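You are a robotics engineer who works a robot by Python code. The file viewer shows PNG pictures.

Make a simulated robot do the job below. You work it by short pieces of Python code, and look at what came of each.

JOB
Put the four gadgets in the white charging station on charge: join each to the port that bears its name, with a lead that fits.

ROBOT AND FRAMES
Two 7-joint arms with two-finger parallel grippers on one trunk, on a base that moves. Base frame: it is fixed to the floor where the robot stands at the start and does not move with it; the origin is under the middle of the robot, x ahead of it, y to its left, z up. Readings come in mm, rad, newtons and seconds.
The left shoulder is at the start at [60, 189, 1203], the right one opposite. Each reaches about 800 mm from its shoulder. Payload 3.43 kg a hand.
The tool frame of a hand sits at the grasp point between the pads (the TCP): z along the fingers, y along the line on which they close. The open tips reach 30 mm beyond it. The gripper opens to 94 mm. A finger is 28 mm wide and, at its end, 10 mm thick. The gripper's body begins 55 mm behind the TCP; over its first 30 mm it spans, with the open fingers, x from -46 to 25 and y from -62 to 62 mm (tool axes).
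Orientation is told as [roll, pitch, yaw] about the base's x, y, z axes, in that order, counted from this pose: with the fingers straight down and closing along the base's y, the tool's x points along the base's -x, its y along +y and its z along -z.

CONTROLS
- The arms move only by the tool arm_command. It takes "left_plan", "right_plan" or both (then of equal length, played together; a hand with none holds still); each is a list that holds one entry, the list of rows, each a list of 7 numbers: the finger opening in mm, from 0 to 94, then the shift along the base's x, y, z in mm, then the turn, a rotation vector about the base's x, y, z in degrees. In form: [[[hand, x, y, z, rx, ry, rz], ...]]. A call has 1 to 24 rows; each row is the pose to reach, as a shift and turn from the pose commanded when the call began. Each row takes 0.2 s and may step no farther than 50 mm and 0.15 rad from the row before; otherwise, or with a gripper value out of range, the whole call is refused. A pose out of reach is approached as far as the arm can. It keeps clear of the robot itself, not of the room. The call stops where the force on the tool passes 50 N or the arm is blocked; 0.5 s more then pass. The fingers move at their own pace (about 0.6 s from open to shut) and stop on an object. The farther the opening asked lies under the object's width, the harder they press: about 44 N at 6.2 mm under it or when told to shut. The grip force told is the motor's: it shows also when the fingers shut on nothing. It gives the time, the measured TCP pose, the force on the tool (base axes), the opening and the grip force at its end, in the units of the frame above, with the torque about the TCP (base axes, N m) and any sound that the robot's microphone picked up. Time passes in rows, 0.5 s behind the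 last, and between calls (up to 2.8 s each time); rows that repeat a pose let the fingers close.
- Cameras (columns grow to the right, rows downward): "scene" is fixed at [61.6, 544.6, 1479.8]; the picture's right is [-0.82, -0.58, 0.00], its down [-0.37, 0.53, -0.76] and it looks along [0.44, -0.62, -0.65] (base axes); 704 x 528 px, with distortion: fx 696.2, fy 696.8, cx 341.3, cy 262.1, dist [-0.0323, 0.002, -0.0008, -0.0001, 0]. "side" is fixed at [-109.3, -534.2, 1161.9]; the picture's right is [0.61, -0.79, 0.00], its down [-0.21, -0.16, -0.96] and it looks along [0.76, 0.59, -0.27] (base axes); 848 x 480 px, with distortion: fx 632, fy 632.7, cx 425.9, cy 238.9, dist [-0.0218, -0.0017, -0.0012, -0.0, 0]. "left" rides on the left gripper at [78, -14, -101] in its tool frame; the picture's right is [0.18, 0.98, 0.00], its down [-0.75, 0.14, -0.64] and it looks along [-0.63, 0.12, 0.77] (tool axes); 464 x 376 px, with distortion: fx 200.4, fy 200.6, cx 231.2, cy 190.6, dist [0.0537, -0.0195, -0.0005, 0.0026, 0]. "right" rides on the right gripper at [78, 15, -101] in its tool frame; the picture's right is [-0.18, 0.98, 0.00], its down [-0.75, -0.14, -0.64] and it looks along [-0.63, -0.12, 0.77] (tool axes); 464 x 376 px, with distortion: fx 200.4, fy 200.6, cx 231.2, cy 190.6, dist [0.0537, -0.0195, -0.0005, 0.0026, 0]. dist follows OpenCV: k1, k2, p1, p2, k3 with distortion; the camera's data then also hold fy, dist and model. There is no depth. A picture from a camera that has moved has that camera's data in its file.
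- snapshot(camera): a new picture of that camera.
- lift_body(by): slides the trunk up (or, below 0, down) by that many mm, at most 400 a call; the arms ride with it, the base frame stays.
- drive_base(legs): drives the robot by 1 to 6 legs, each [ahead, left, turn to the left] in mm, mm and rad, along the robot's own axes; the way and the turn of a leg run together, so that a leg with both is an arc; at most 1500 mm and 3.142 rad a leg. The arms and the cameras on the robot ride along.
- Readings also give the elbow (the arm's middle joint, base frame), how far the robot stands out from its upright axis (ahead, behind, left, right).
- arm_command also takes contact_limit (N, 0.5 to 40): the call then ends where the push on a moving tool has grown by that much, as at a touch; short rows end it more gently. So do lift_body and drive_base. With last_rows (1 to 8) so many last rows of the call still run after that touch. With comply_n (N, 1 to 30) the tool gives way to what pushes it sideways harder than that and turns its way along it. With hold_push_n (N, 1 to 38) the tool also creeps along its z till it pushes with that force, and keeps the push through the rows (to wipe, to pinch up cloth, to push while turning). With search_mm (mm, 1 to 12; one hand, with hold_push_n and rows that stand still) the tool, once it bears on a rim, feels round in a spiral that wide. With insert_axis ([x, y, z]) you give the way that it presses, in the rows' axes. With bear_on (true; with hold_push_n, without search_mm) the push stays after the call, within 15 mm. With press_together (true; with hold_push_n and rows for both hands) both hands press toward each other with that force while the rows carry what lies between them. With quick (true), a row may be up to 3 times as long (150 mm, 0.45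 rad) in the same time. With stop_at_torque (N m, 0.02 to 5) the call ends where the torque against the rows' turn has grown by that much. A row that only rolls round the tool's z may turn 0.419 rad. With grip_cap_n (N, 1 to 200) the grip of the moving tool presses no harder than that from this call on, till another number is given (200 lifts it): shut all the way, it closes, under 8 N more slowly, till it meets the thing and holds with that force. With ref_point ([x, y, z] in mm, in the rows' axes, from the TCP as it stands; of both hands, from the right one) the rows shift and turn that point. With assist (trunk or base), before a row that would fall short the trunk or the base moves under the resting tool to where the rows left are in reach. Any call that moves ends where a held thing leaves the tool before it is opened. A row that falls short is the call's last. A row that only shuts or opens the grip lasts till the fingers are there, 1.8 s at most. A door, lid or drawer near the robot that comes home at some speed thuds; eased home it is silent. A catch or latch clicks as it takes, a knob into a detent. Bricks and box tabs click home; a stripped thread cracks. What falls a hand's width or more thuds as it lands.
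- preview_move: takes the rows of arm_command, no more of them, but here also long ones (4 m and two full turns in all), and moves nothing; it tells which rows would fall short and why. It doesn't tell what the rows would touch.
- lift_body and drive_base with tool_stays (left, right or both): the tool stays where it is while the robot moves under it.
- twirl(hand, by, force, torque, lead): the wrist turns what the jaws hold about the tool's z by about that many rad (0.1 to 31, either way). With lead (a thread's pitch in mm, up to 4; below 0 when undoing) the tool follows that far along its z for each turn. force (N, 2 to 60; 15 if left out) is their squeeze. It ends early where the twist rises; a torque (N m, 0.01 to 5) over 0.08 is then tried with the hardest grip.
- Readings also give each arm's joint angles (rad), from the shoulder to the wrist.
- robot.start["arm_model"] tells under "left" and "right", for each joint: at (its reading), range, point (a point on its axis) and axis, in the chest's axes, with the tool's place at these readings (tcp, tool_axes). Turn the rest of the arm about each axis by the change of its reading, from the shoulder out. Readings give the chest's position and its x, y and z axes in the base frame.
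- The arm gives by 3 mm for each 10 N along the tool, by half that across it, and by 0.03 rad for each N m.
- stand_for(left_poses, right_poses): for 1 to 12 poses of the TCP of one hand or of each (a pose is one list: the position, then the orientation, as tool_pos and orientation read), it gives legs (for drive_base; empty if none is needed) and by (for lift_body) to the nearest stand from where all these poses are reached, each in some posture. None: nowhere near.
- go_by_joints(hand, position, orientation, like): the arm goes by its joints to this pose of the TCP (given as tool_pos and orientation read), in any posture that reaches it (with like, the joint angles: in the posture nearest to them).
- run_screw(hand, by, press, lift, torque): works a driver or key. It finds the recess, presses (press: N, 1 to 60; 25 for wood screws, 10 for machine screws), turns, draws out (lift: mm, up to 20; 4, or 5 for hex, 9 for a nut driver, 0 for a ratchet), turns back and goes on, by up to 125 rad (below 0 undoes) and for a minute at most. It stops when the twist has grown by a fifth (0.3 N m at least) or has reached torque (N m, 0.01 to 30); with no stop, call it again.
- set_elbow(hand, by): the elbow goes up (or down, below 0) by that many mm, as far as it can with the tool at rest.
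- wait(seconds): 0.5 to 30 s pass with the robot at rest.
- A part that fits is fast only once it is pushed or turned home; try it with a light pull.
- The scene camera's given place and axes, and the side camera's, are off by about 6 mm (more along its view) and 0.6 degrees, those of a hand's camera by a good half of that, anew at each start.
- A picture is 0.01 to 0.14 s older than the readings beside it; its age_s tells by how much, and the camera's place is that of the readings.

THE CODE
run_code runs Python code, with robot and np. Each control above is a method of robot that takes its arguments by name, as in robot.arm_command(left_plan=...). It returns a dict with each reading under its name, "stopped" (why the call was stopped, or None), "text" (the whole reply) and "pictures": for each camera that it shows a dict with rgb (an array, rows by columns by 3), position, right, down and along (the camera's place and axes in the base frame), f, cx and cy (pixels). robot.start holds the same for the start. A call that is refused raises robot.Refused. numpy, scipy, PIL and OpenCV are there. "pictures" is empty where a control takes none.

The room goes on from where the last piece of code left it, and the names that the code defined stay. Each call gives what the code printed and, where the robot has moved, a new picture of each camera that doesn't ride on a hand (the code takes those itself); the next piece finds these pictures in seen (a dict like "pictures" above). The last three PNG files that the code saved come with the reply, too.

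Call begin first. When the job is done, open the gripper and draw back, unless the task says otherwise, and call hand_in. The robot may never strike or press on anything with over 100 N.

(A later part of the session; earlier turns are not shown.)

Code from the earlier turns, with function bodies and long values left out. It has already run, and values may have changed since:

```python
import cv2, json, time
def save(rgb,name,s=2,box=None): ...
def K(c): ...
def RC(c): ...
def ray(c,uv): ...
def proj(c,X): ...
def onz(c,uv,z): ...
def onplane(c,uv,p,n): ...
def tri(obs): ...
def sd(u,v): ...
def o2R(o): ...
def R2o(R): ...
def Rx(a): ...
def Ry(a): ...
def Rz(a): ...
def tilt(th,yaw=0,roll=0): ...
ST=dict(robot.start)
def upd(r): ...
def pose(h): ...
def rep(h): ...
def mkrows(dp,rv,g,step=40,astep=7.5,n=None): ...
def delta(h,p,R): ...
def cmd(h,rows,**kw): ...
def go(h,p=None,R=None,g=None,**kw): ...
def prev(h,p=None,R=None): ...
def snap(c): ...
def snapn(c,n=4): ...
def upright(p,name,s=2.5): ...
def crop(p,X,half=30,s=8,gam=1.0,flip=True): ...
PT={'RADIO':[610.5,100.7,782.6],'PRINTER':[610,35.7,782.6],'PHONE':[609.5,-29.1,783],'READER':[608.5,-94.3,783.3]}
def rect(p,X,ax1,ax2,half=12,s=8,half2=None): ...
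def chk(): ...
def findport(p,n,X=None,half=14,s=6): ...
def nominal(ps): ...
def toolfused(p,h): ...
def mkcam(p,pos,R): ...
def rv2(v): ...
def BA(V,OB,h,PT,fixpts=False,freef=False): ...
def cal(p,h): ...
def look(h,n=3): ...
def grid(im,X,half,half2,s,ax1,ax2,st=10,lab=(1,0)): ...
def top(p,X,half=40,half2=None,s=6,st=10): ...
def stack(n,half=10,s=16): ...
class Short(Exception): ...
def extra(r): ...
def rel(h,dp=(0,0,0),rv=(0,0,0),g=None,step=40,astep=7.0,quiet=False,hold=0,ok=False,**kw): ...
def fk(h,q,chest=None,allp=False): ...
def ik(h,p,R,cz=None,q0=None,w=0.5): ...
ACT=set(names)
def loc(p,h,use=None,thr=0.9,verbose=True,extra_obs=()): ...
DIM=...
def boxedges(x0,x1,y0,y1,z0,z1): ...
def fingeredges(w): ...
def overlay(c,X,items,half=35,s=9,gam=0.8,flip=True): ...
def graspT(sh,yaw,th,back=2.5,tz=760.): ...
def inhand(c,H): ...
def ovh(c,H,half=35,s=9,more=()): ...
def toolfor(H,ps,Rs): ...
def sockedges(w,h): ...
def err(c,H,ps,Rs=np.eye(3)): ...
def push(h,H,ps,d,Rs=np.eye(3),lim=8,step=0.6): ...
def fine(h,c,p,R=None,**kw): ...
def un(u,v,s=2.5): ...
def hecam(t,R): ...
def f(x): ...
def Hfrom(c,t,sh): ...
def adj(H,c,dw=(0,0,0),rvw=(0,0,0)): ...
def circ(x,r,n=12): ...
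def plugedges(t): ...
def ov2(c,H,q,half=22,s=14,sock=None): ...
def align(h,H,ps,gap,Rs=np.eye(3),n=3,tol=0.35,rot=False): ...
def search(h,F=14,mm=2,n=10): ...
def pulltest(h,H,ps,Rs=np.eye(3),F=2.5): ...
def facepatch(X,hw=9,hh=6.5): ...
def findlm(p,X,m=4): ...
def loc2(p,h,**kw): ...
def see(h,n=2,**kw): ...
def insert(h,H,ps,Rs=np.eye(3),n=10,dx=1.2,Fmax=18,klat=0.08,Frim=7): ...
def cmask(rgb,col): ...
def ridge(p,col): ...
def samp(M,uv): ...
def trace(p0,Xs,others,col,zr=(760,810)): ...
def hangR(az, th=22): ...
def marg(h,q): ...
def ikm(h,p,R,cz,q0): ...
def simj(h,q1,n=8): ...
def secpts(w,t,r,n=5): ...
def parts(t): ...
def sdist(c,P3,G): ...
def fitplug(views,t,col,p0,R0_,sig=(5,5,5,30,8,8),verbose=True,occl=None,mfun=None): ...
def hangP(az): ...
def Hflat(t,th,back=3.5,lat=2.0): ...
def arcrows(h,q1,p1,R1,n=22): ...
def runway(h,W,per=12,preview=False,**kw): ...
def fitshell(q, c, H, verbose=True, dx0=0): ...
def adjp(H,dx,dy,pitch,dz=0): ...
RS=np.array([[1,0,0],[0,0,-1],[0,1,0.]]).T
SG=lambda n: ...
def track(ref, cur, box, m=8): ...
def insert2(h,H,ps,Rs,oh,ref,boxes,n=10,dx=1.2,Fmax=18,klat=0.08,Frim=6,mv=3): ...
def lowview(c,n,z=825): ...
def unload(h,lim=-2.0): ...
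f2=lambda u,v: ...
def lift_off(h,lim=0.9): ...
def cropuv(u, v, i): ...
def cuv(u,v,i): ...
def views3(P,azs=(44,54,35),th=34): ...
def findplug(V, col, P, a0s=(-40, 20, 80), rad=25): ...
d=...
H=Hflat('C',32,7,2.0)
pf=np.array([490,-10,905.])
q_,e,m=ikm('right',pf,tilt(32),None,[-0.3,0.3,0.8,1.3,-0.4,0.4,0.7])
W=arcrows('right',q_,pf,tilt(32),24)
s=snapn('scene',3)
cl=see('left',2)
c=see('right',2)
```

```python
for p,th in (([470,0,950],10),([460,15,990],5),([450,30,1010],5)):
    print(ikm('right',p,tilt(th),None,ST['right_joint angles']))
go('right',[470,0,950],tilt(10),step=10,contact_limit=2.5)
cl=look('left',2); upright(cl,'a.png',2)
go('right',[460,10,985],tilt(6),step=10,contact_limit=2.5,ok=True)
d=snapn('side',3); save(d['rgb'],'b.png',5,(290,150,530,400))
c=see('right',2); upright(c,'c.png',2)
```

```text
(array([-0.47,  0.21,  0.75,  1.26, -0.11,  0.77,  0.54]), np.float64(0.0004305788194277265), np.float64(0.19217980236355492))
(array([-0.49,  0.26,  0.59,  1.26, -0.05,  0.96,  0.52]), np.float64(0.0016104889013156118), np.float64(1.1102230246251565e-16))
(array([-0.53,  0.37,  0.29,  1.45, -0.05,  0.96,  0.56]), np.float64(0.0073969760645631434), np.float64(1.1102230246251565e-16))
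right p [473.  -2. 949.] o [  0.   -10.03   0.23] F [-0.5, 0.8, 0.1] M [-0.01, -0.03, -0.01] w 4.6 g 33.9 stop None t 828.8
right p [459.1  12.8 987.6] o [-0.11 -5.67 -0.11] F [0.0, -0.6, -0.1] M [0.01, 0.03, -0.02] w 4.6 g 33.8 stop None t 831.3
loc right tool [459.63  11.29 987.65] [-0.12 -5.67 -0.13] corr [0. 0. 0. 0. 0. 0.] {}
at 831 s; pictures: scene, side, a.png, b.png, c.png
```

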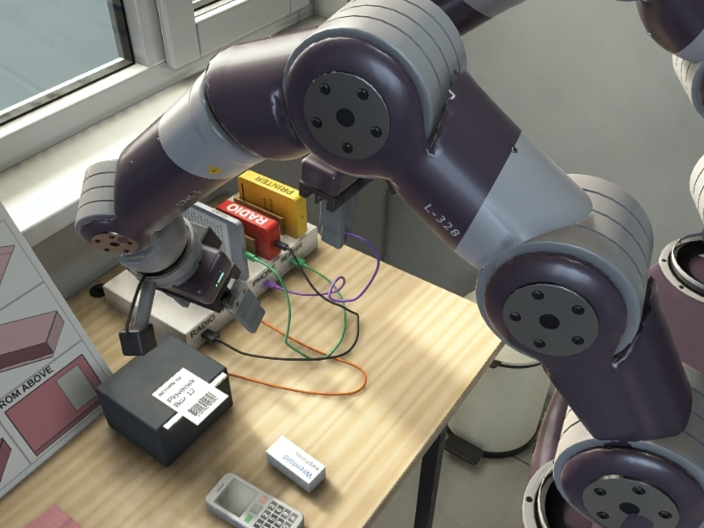

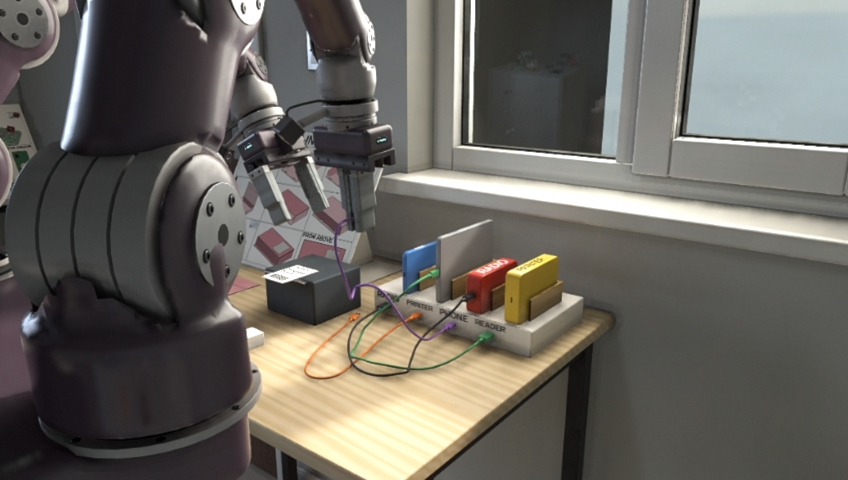

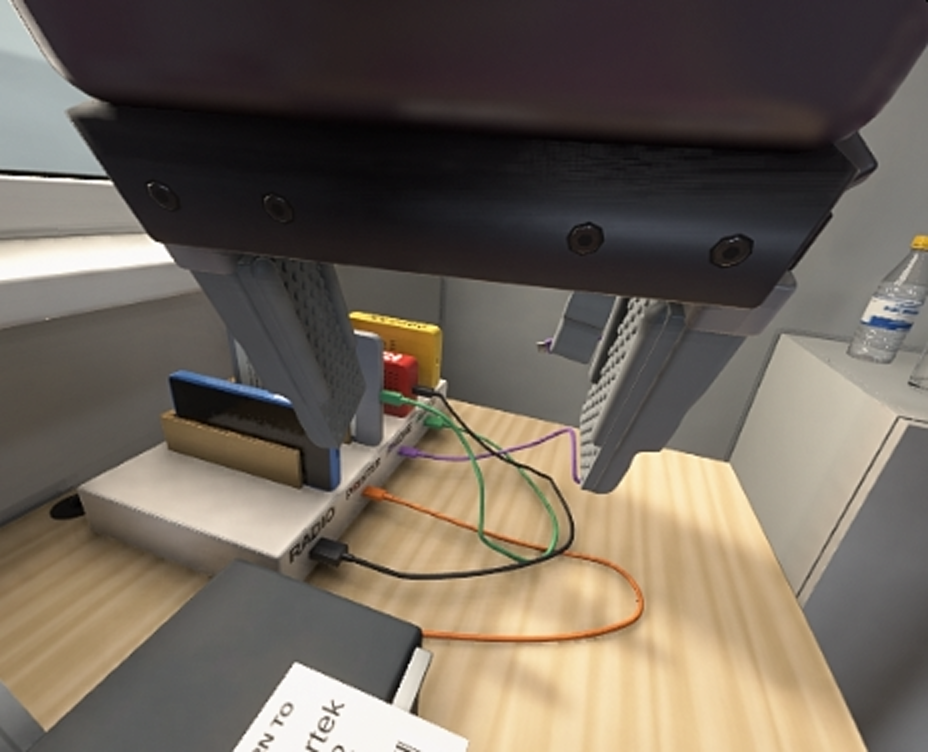

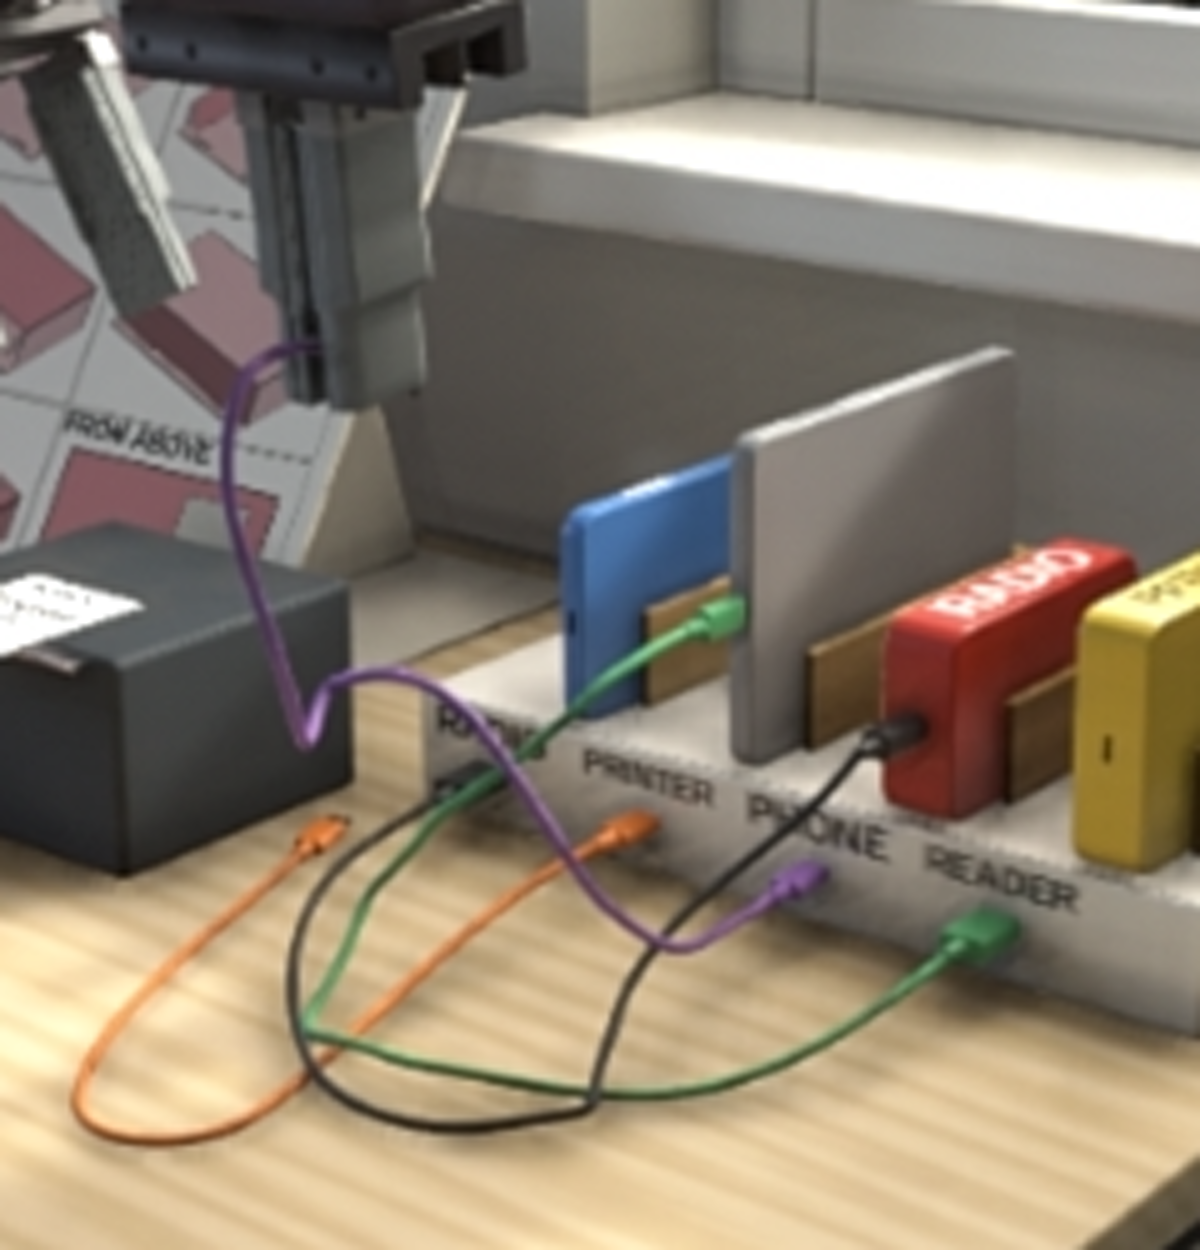

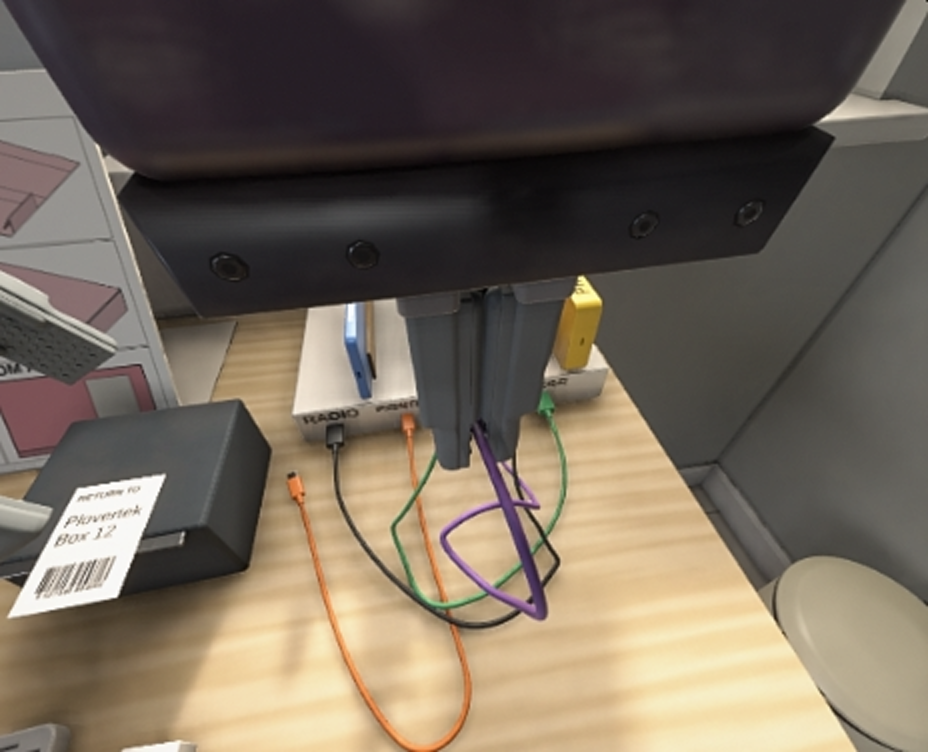

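```python
go('right',[495,-10,915],tilt(32),step=12,contact_limit=3)
go('left',[520,135,930],tilt(33,-80),g=60)
go('left',[530,62,913],tilt(35,-90),g=64)
c=see('right',3); q=see('left',4)
save(ov2(c,H,q,22,14),'a.png',1); upright(q,'b.png',2.5)
```

```text
right p [495.4 -10.8 913.6] o [ -0.23 -31.97  -0.06] F [0.1, 0.2, 0.4] M [-0.02, -0.03, 0.03] w 4.6 g 34.5 stop None t 835.1
left p [517.6 134.3 934.3] o [ -0.34 -32.66 -79.98] F [0.2, 0.0, -1.2] M [0.02, -0.05, 0.02] w 60.2 g 0.1 stop None t 836.0
left p [532.3  63.1 912.3] o [  0.46 -34.95 -90.13] F [0.2, 0.2, 0.2] M [0.02, -0.01, 0.04] w 64.1 g 0.0 stop None t 836.8
loc right tool [495.51 -10.07 914.55] [  0.03 -32.1    0.1 ] corr [ 0.19  1.54  0.55  0.11 -0.09  0.19] {'printer': 0.03, 't10': 0.04}
loc left tool [531.98  62.58 911.23] [  0.4  -35.29 -90.09] corr [ 0.09  0.18 -0.46 -0.32  0.02  0.04] {'phone': 0.03, 't4': 0.03}
at 837 s; pictures: scene, side, a.png, b.png
```

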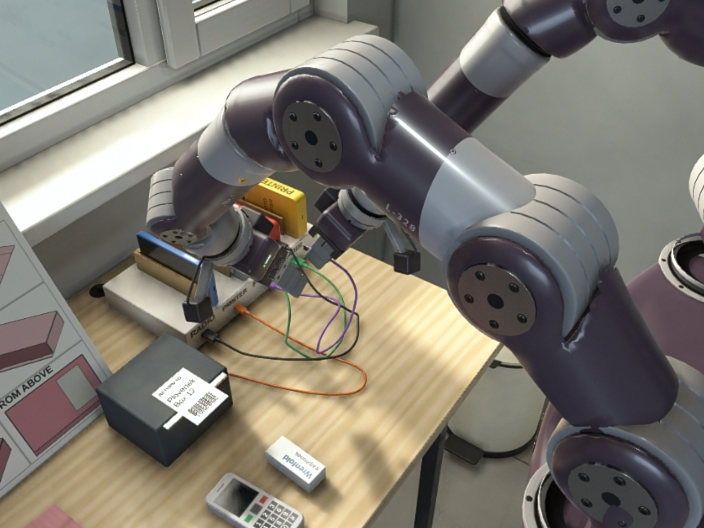

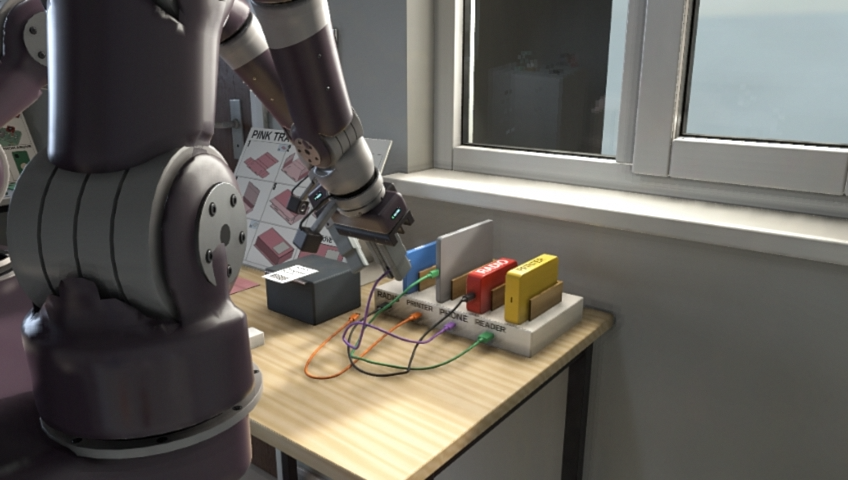

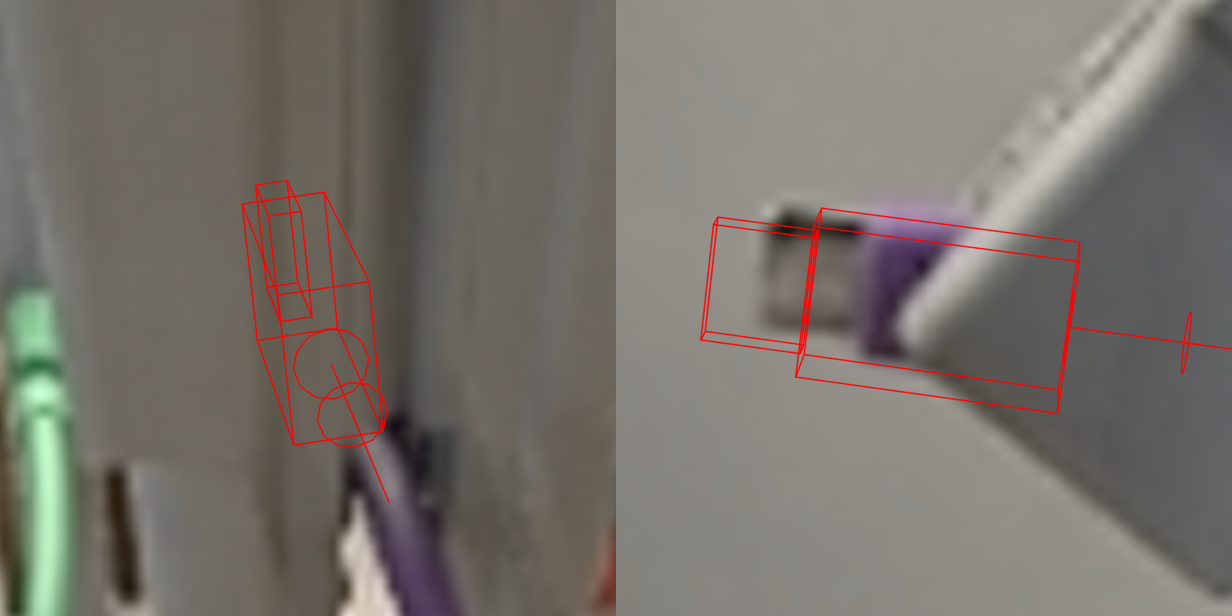

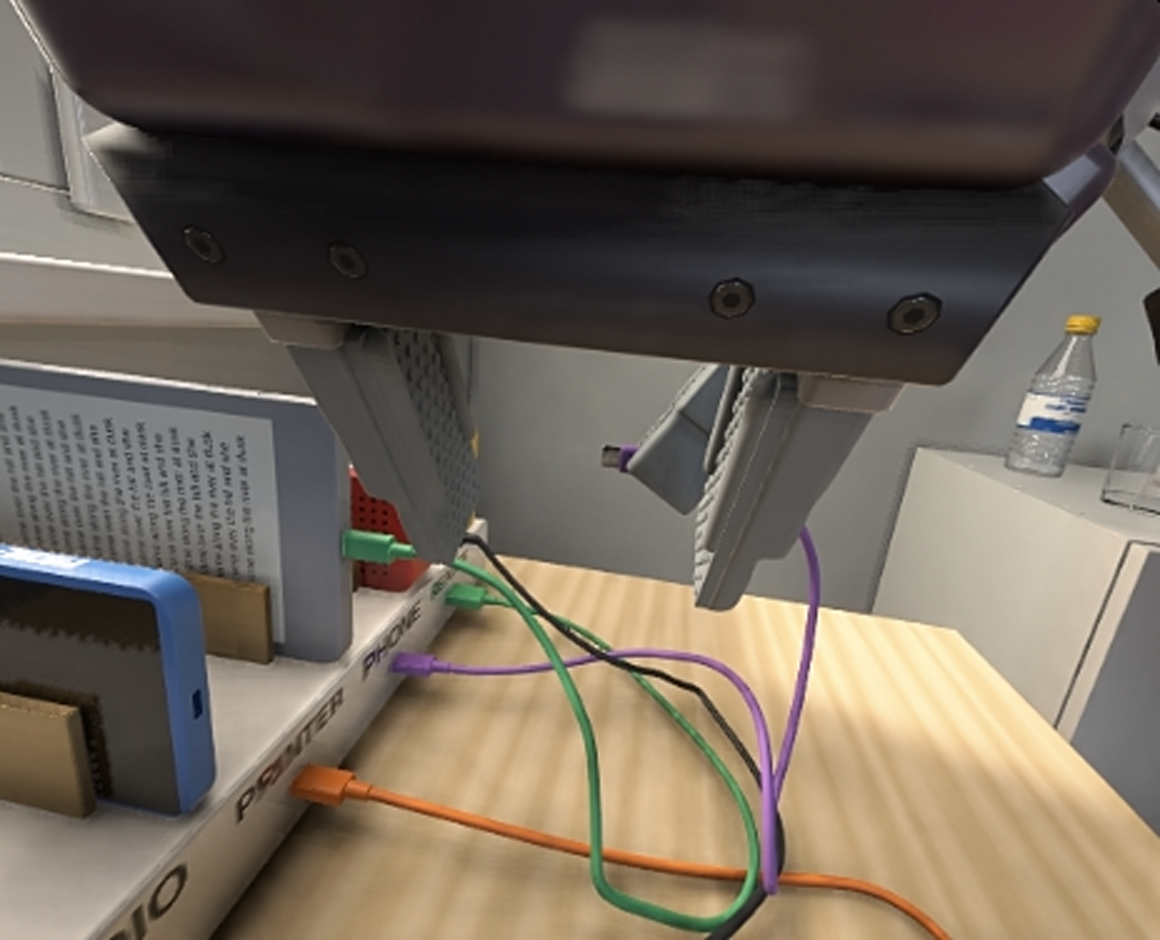

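```python
H0=dict(H); res=[]; ims=[]
def sidegrid(q,c,H):
    pq,PR=inhand(c,H); im=rect(q,pq,[-1,0,0],[0,0,-1],11,40,8); im=np.ascontiguousarray(im)
    for dx in range(-10,11,1):
        for dz in range(-7,8,1): cv2.circle(im,(int((11-dx)*40),int((8-dz)*40)),3 if dx==0 or dz==0 else 1,(0,0,255) if dx or dz else (255,0,0),-1)
    d=DIM[H['t']]; hz=d['sw']/2+0.25
    cv2.rectangle(im,(int((11-d['sl'])*40),int((8-hz)*40)),(440,int((8+hz)*40)),(255,255,0),1)
    return im
res.append(fitshell(q,c,H0,dx0=-4)); qs=[q]
go('left',[524,58,905],tilt(38,-93),g=64,quiet=True); q=see('left',4); c=see('right',2); res.append(fitshell(q,c,H0,dx0=-4)); qs.append(q)
r_=np.mean(res,0); H=adjp(H0,r_[0],r_[1],0)
save(np.vstack([sidegrid(q_,c,H) for q_ in qs]),'a.png',1)
```

```text
shell dx -3.96 dy -1.32 pitch 0.7 [124.35  75.85   0.11] cost 100
loc left tool [521.68  57.74 903.7 ] [  0.22 -38.52 -93.08] corr [ 0.22  0.05  0.19 -0.23 -0.07 -0.01] {'phone': 0.02, 't3': 0.04, 't4': 0.08, 't5': 0.02}
loc right tool [495.74 -10.13 914.36] [ -0.   -32.1    0.12] corr [ 0.32  1.44  0.42  0.09 -0.1   0.2 ] {'printer': 0.05, 'phone': 0.03, 't4': 0.05, 't10': 0.08}
shell dx -4.19 dy -1.23 pitch 0.2 [124.16  28.22  -0.16] cost 65
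at 838 s; pictures: scene, side, a.png
```

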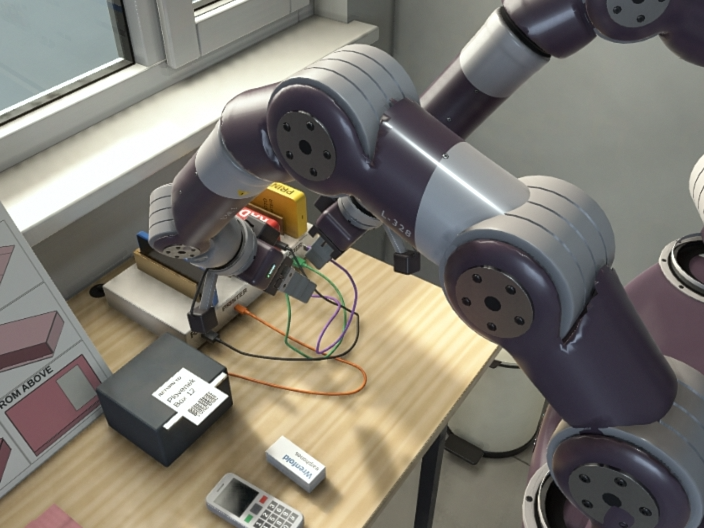

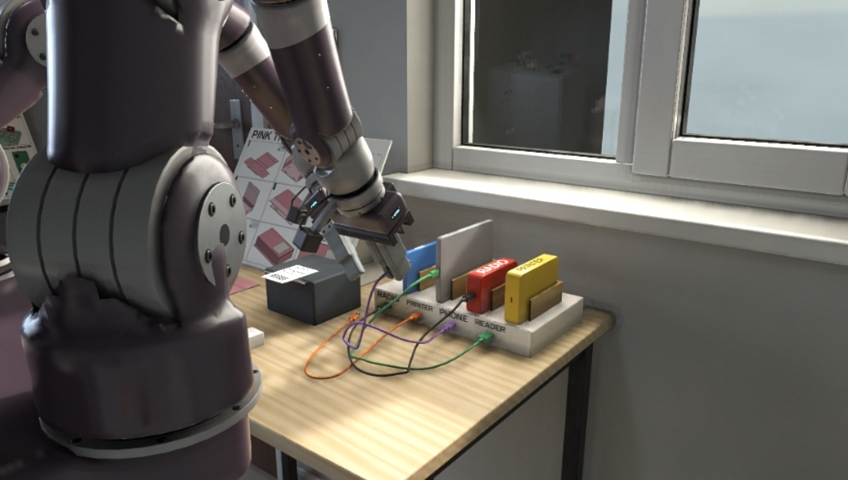

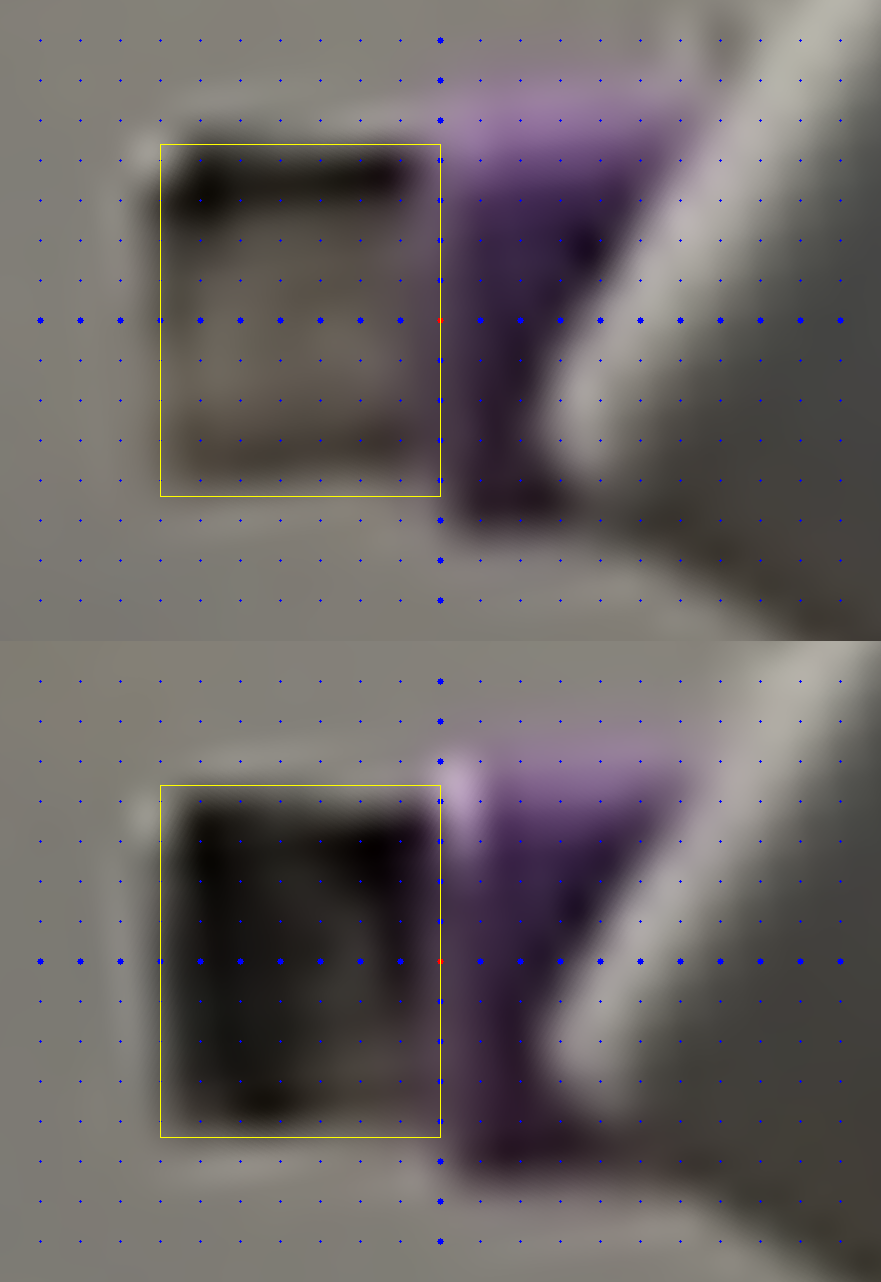

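```python
for p,th,yw in (([555,190,905],28,-70),([550,195,910],28,-62),([540,190,910],28,-60)):
    print(ikm('left',p,tilt(th,yw),None,ST['left_joint angles']))
go('left',[520,135,930],tilt(32,-75),g=60)
go('left',[548,195,912],tilt(28,-62),g=60)
ip,iR=toolfor(H,PT['phone']-[45,0,0],RS); print(ip)
go('right',[520,72,905],iR,step=15,contact_limit=3)
go('right',ip,iR,step=12,contact_limit=3)
c=see('right',3); err(c,H,PT['phone'],RS)
q=see('left',3)
upright(c,'a.png',2.5); upright(q,'b.png',2.5); print(ST['right_joint angles'])
```

```text
(array([ 0.2 ,  0.73,  0.22,  1.41,  0.68,  0.83, -1.9 ]), np.float64(1.4890580709475823e-05), np.float64(0.1295762827705822))
(array([ 0.2 ,  0.66,  0.24,  1.49,  0.73,  0.74, -1.83]), np.float64(0.00017537895454254642), np.float64(0.21760459070707983))
(array([ 0.19,  0.62,  0.26,  1.55,  0.77,  0.7 , -1.84]), np.float64(0.00029801827673849263), np.float64(0.26491625685712916))
left p [518.3 136.8 929.3] o [  0.29 -32.2  -75.  ] F [0.7, -0.3, 0.7] M [0.03, -0.02, 0.02] w 60.3 g 0.0 stop None t 838.8
left p [551.3 194.1 913.8] o [ -0.34 -28.07 -61.94] F [0.3, 1.0, 0.0] M [0.02, 0.02, 0.02] w 60.3 g 0.0 stop None t 839.8
[550.95  76.95 853.59]
right p [522.2  69.6 903.4] o [  0.11 -32.2    0.52] F [0.5, 0.6, -2.0] M [0.01, 0.0, -0.02] w 4.6 g 34.1 stop None t 843.8
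right p [550.5  77.7 854.1] o [  0.   -32.2   -0.06] F [-0.6, -0.1, -0.4] M [0.01, 0.02, 0.03] w 4.6 g 34.0 stop None t 846.6
loc right tool [550.76  79.01 853.65] [  0.07 -32.18  -0.04] corr [ 0.22  1.29 -0.62  0.12  0.04  0.13] {'printer': 0.02, 't0': 0.08, 't1': 0.07, 't5': 0.05, 't6': 0.03, 't7': 0.02}
tip-socket [-38.14   2.07   0.17] rot [ 0.06 -0.18 -0.01]
loc left tool [552.01 193.63 913.77] [ -0.25 -28.09 -61.92] corr [ 0.36  0.01  0.28 -0.02 -0.07  0.03] {'t0': 0.01}
[-0.613, 0.661, 0.6, 1.166, -0.944, 0.391, 1.443]
at 847 s; pictures: scene, side, a.png, b.png
```

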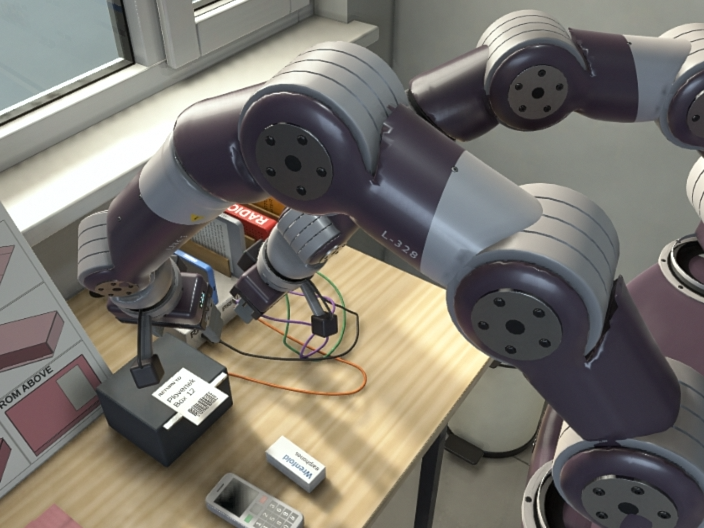

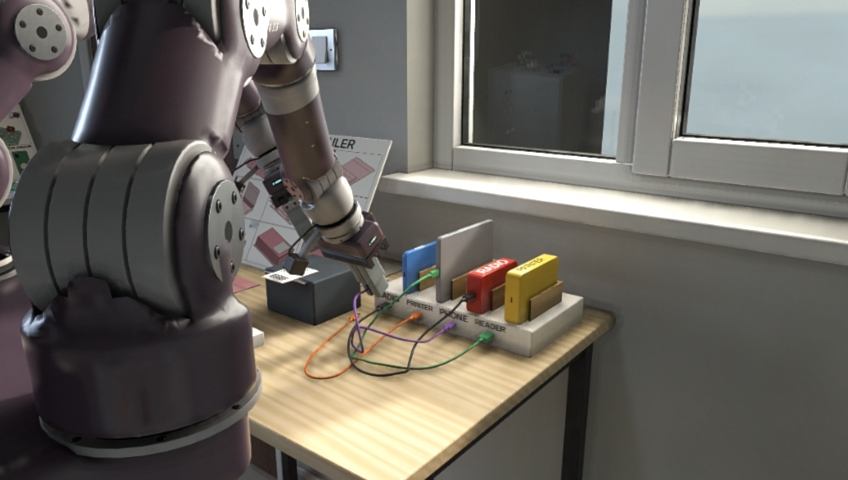

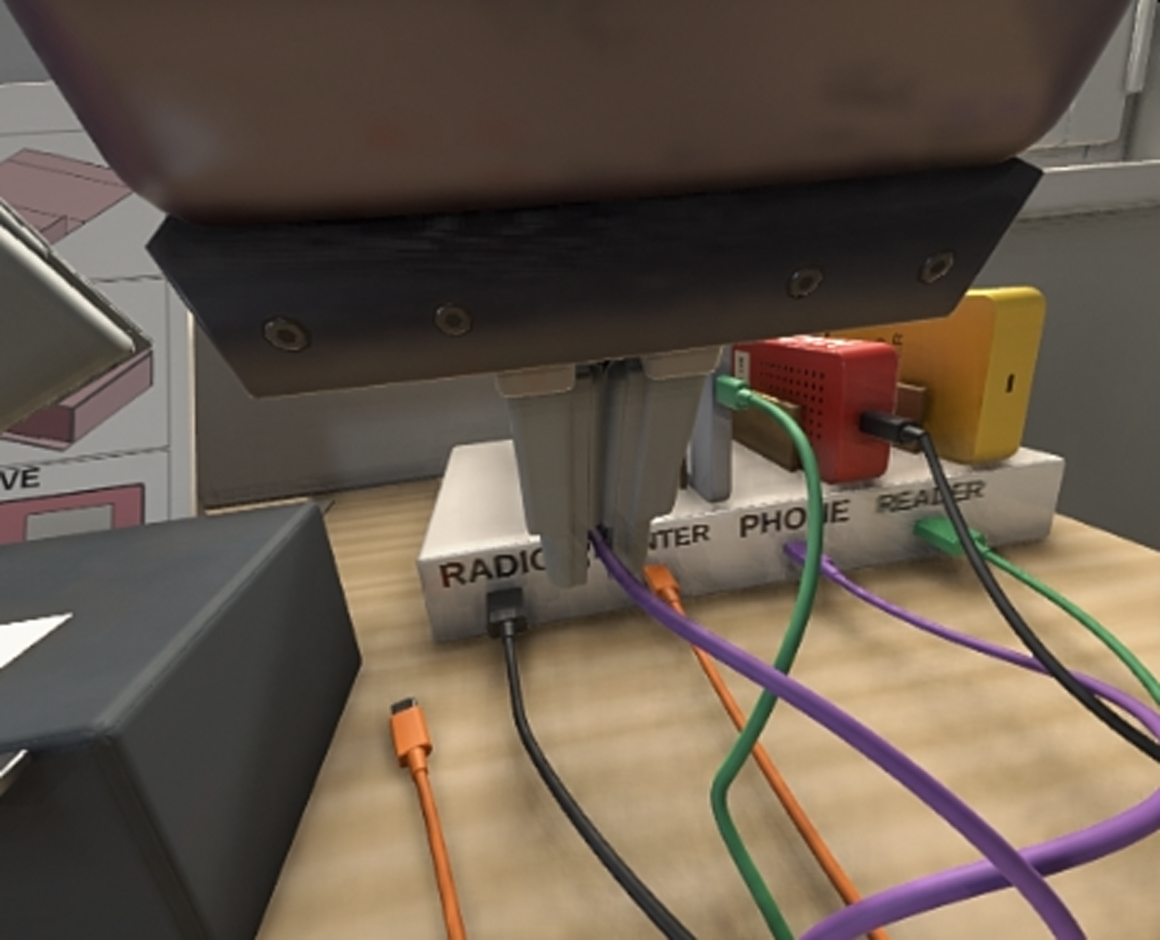

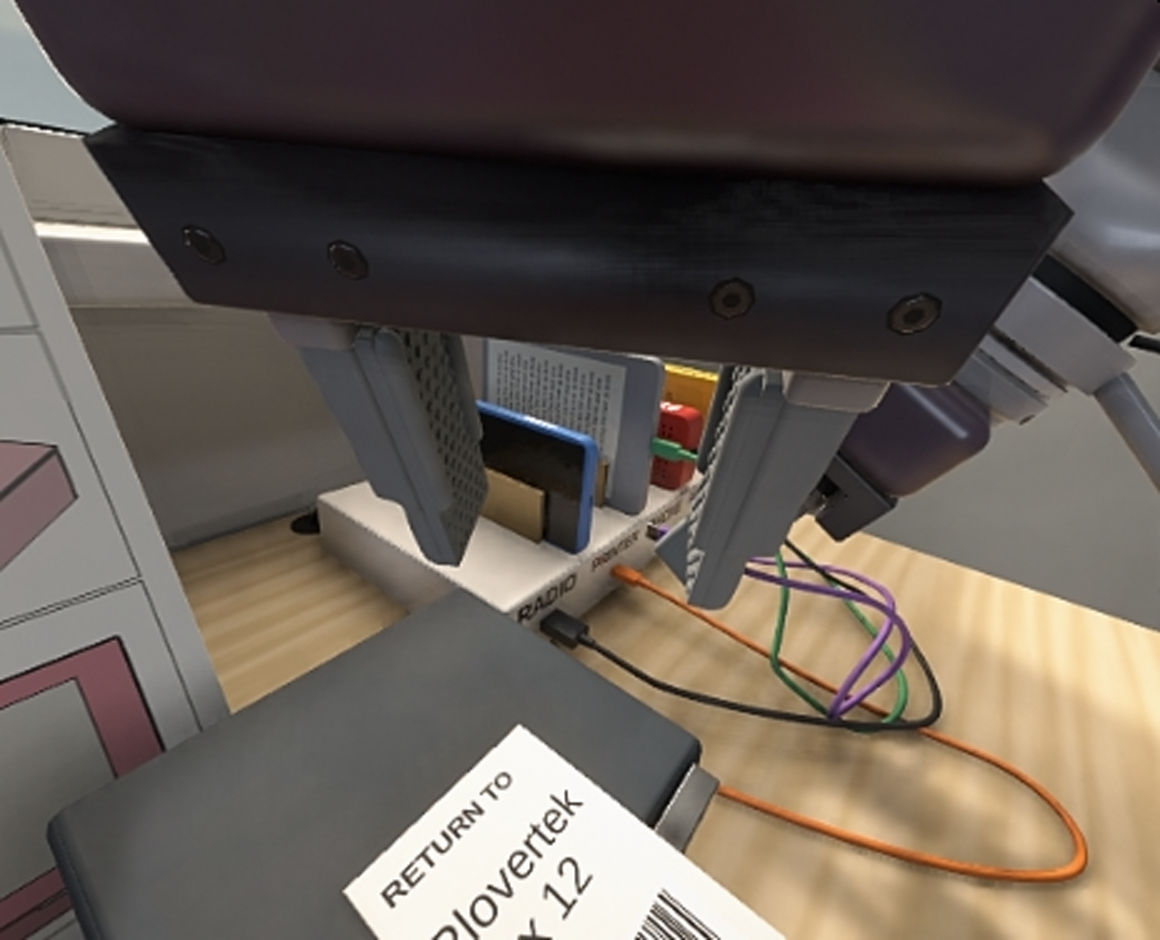

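```python
go('left',[565,180,902],tilt(28,-62),g=60,step=15)
q=see('left',3)
ACT.discard('phone') if isinstance(ACT,set) else ACT.remove('phone')
PS=PT['phone']+[0.4,0,0]
rel('right',[26,-2.0,-0.1],step=8,contact_limit=4)
c=align('right',H,PT['phone'],3,RS,n=4)
q=see('left',4)
pq,PR=inhand(c,H)
save(np.hstack([overlay(q,PT['phone']-[8,0,0],it,22,14) for it in ([],[(plugedges('C'),pq,PR,(255,0,0)),(sockedges('C'),PT['phone'],RS,(0,255,255))])]),'a.png',1)
upright(q,'b.png',2.5); print(ST['right_joint angles']); c=see('right',2)
```

```text
left p [565.1 179.8 902. ] o [  0.06 -27.9  -62.17] F [0.3, -1.0, 0.2] M [0.02, 0.0, 0.01] w 60.3 g 0.1 stop None t 847.5
loc left tool [564.58 179.58 901.2 ] [ -0.07 -27.84 -62.13] corr [-0.68 -0.02 -0.41 -0.02  0.1  -0.  ] {'t0': 0.03, 't2': 0.03}
right p [574.4  77.1 851.8] o [  0.   -32.2   -0.06] F [0.4, -0.6, 0.8] M [0.02, 0.0, -0.01] w 4.6 g 33.9 stop None t 849.0
tip-socket [-13.56   0.39  -0.13] rot [ 0.05 -0.14  0.01]
tip-socket [-2.51  0.97  0.58] rot [-0.   -0.11 -0.07]
tip-socket [-2.71 -0.19 -0.51] rot [ 0.04 -0.18  0.  ]
tip-socket [-3.11 -0.45  0.72] rot [ 0.07 -0.18  0.01]
tip-socket [-3.21 -0.53  0.56] rot [ 0.04 -0.16 -0.01]
loc left tool [564.56 179.63 901.15] [  0.   -27.82 -62.17] corr [-0.54 -0.04 -0.37  0.02  0.09 -0.03] {'t0': 0.01}
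Traceback (most recent call last):
  File "code160", line 10, in <module>
    save(np.hstack([overlay(q,PT['phone']-[8,0,0],it,22,14) for it in ([],[(plugedges('C'),pq,PR,(255,0,0)),(sockedges('C'),PT['phone'],RS,(0,255,255))])]),'a.png',1)
                                                                                                             ~~~~~~~~~^^^^^
TypeError: sockedges() missing 1 required positional argument: 'h'
at 852 s; pictures: scene, side
```

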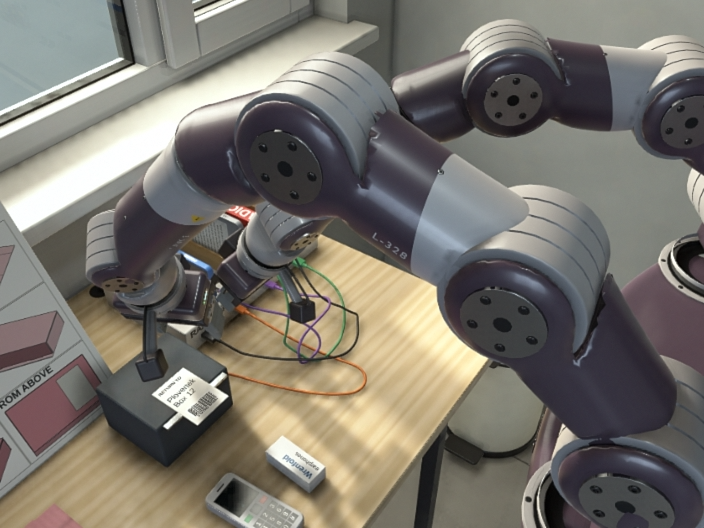

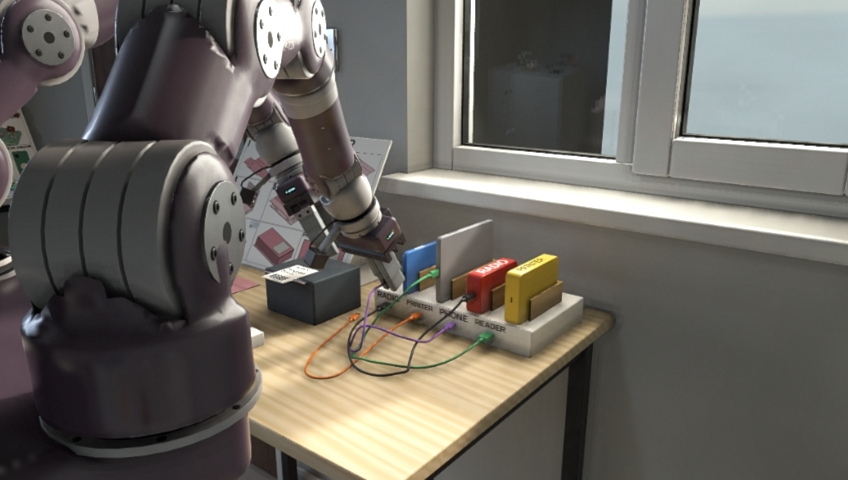

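```python
def showins(n,q,c,H,name='a.png'):
    pq,PR=inhand(c,H)
    save(np.hstack([overlay(q,PT[n]-[6,0,0],it,20,15) for it in ([],[(plugedges(H['t']),pq,PR,(255,0,0)),(sockedges(8.6,2.8),PT[n],RS,(0,255,255))])]),name,1)
c=see('right',3); err(c,H,PS,RS)
showins('phone',q,c,H); upright(q,'b.png',2.5)
```

```text
loc right tool [585.7   76.42 854.04] [  0.05 -32.15  -0.04] corr [ 0.5   1.23 -0.22  0.07  0.06  0.08] {'printer': 0.1, 't0': 0.01, 't2': 0.01, 't4': 0.07, 't5': 0.06, 't6': 0.02, 't7': 0.06, 't8': 0.07, 't9': 0.08, 't10': 0.06}
tip-socket [-3.6  -0.53  0.55] rot [ 0.04 -0.15 -0.01]
at 852 s; pictures: a.png, b.png
```

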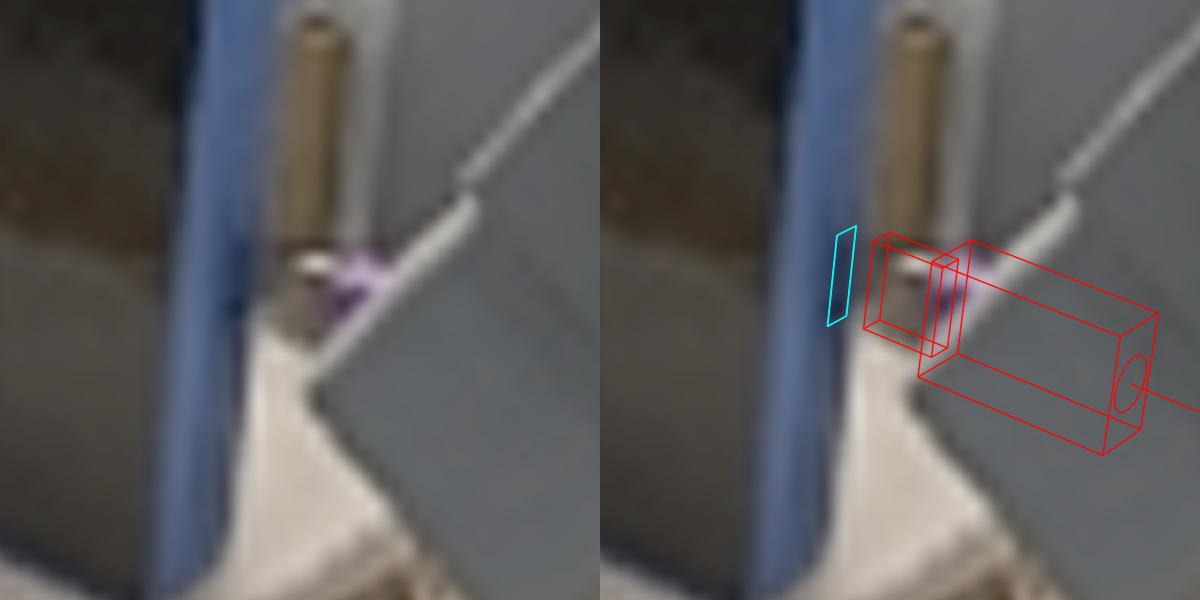

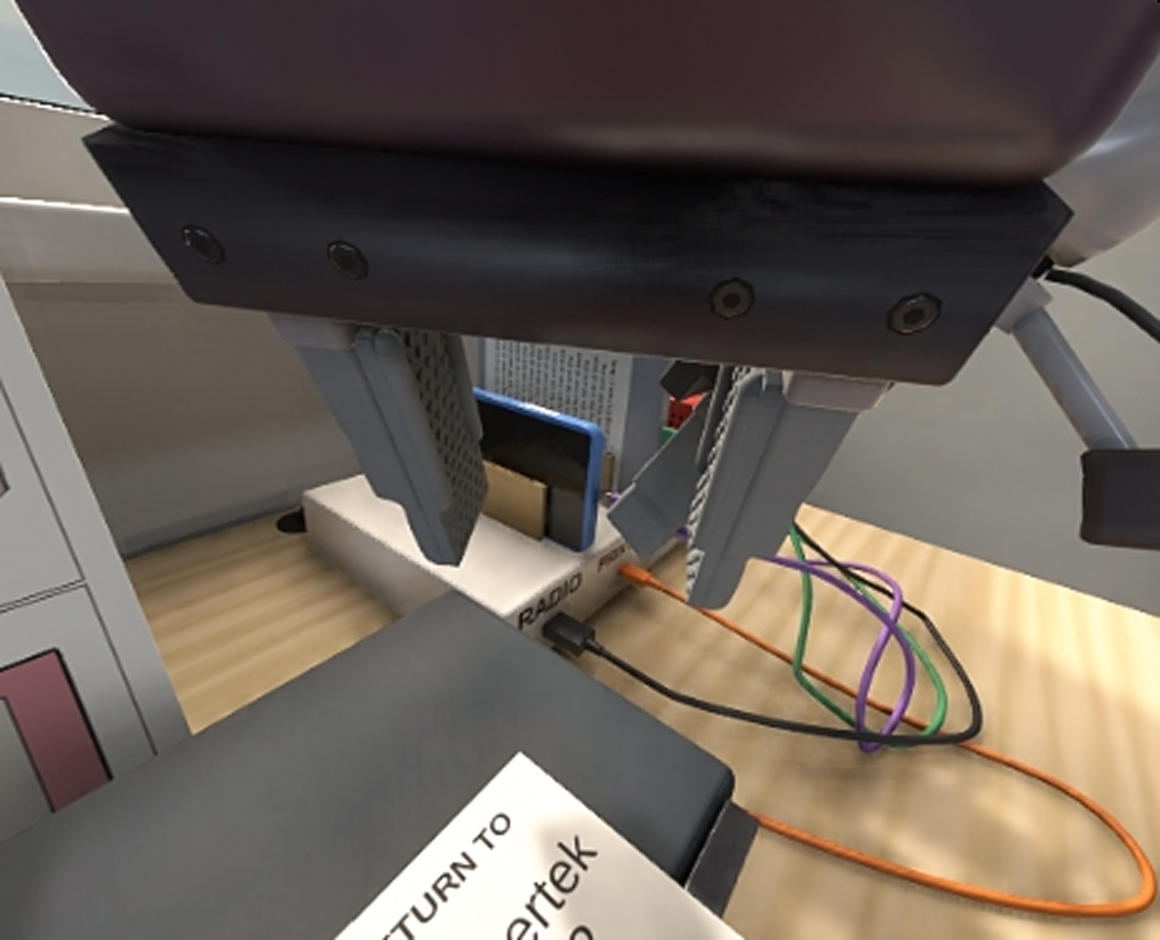

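```python
ref=snapn('left',3); boxes=[(555,410,606,470)]
for i in range(3):
    e,_=err(c,H,PS,RS)
    if e[0]>-1.6: break
    rel('right',[min(1.2,-e[0]-1.0),-0.8*e[1],-0.8*e[2]],step=0.5,hold=3,quiet=True); c=see('right',verbose=False)
e,_=err(c,H,PS,RS)
if np.hypot(e[1],e[2])<0.8:
    c,ok=insert2('right',H,PS,RS,'left',ref,boxes,n=14,dx=1.2,Fmax=19); print(ok)
q=see('left',4); showins('phone',q,c,H)
```

```text
tip-socket [-3.6  -0.53  0.55] rot [ 0.04 -0.15 -0.01]
tip-socket [-2.61  0.69 -0.48] rot [ 0.03 -0.15 -0.01]
tip-socket [-0.75  0.46 -0.72] rot [ 0.02 -0.08 -0.03]
tip-socket [-0.75  0.46 -0.72] rot [ 0.02 -0.08 -0.03]
loc left tool [564.55 179.61 901.11] [  0.   -27.82 -62.18] corr [-0.55 -0.06 -0.36  0.02  0.09 -0.04] {'t0': 0.01}
at 854 s; pictures: scene, side, a.png
```

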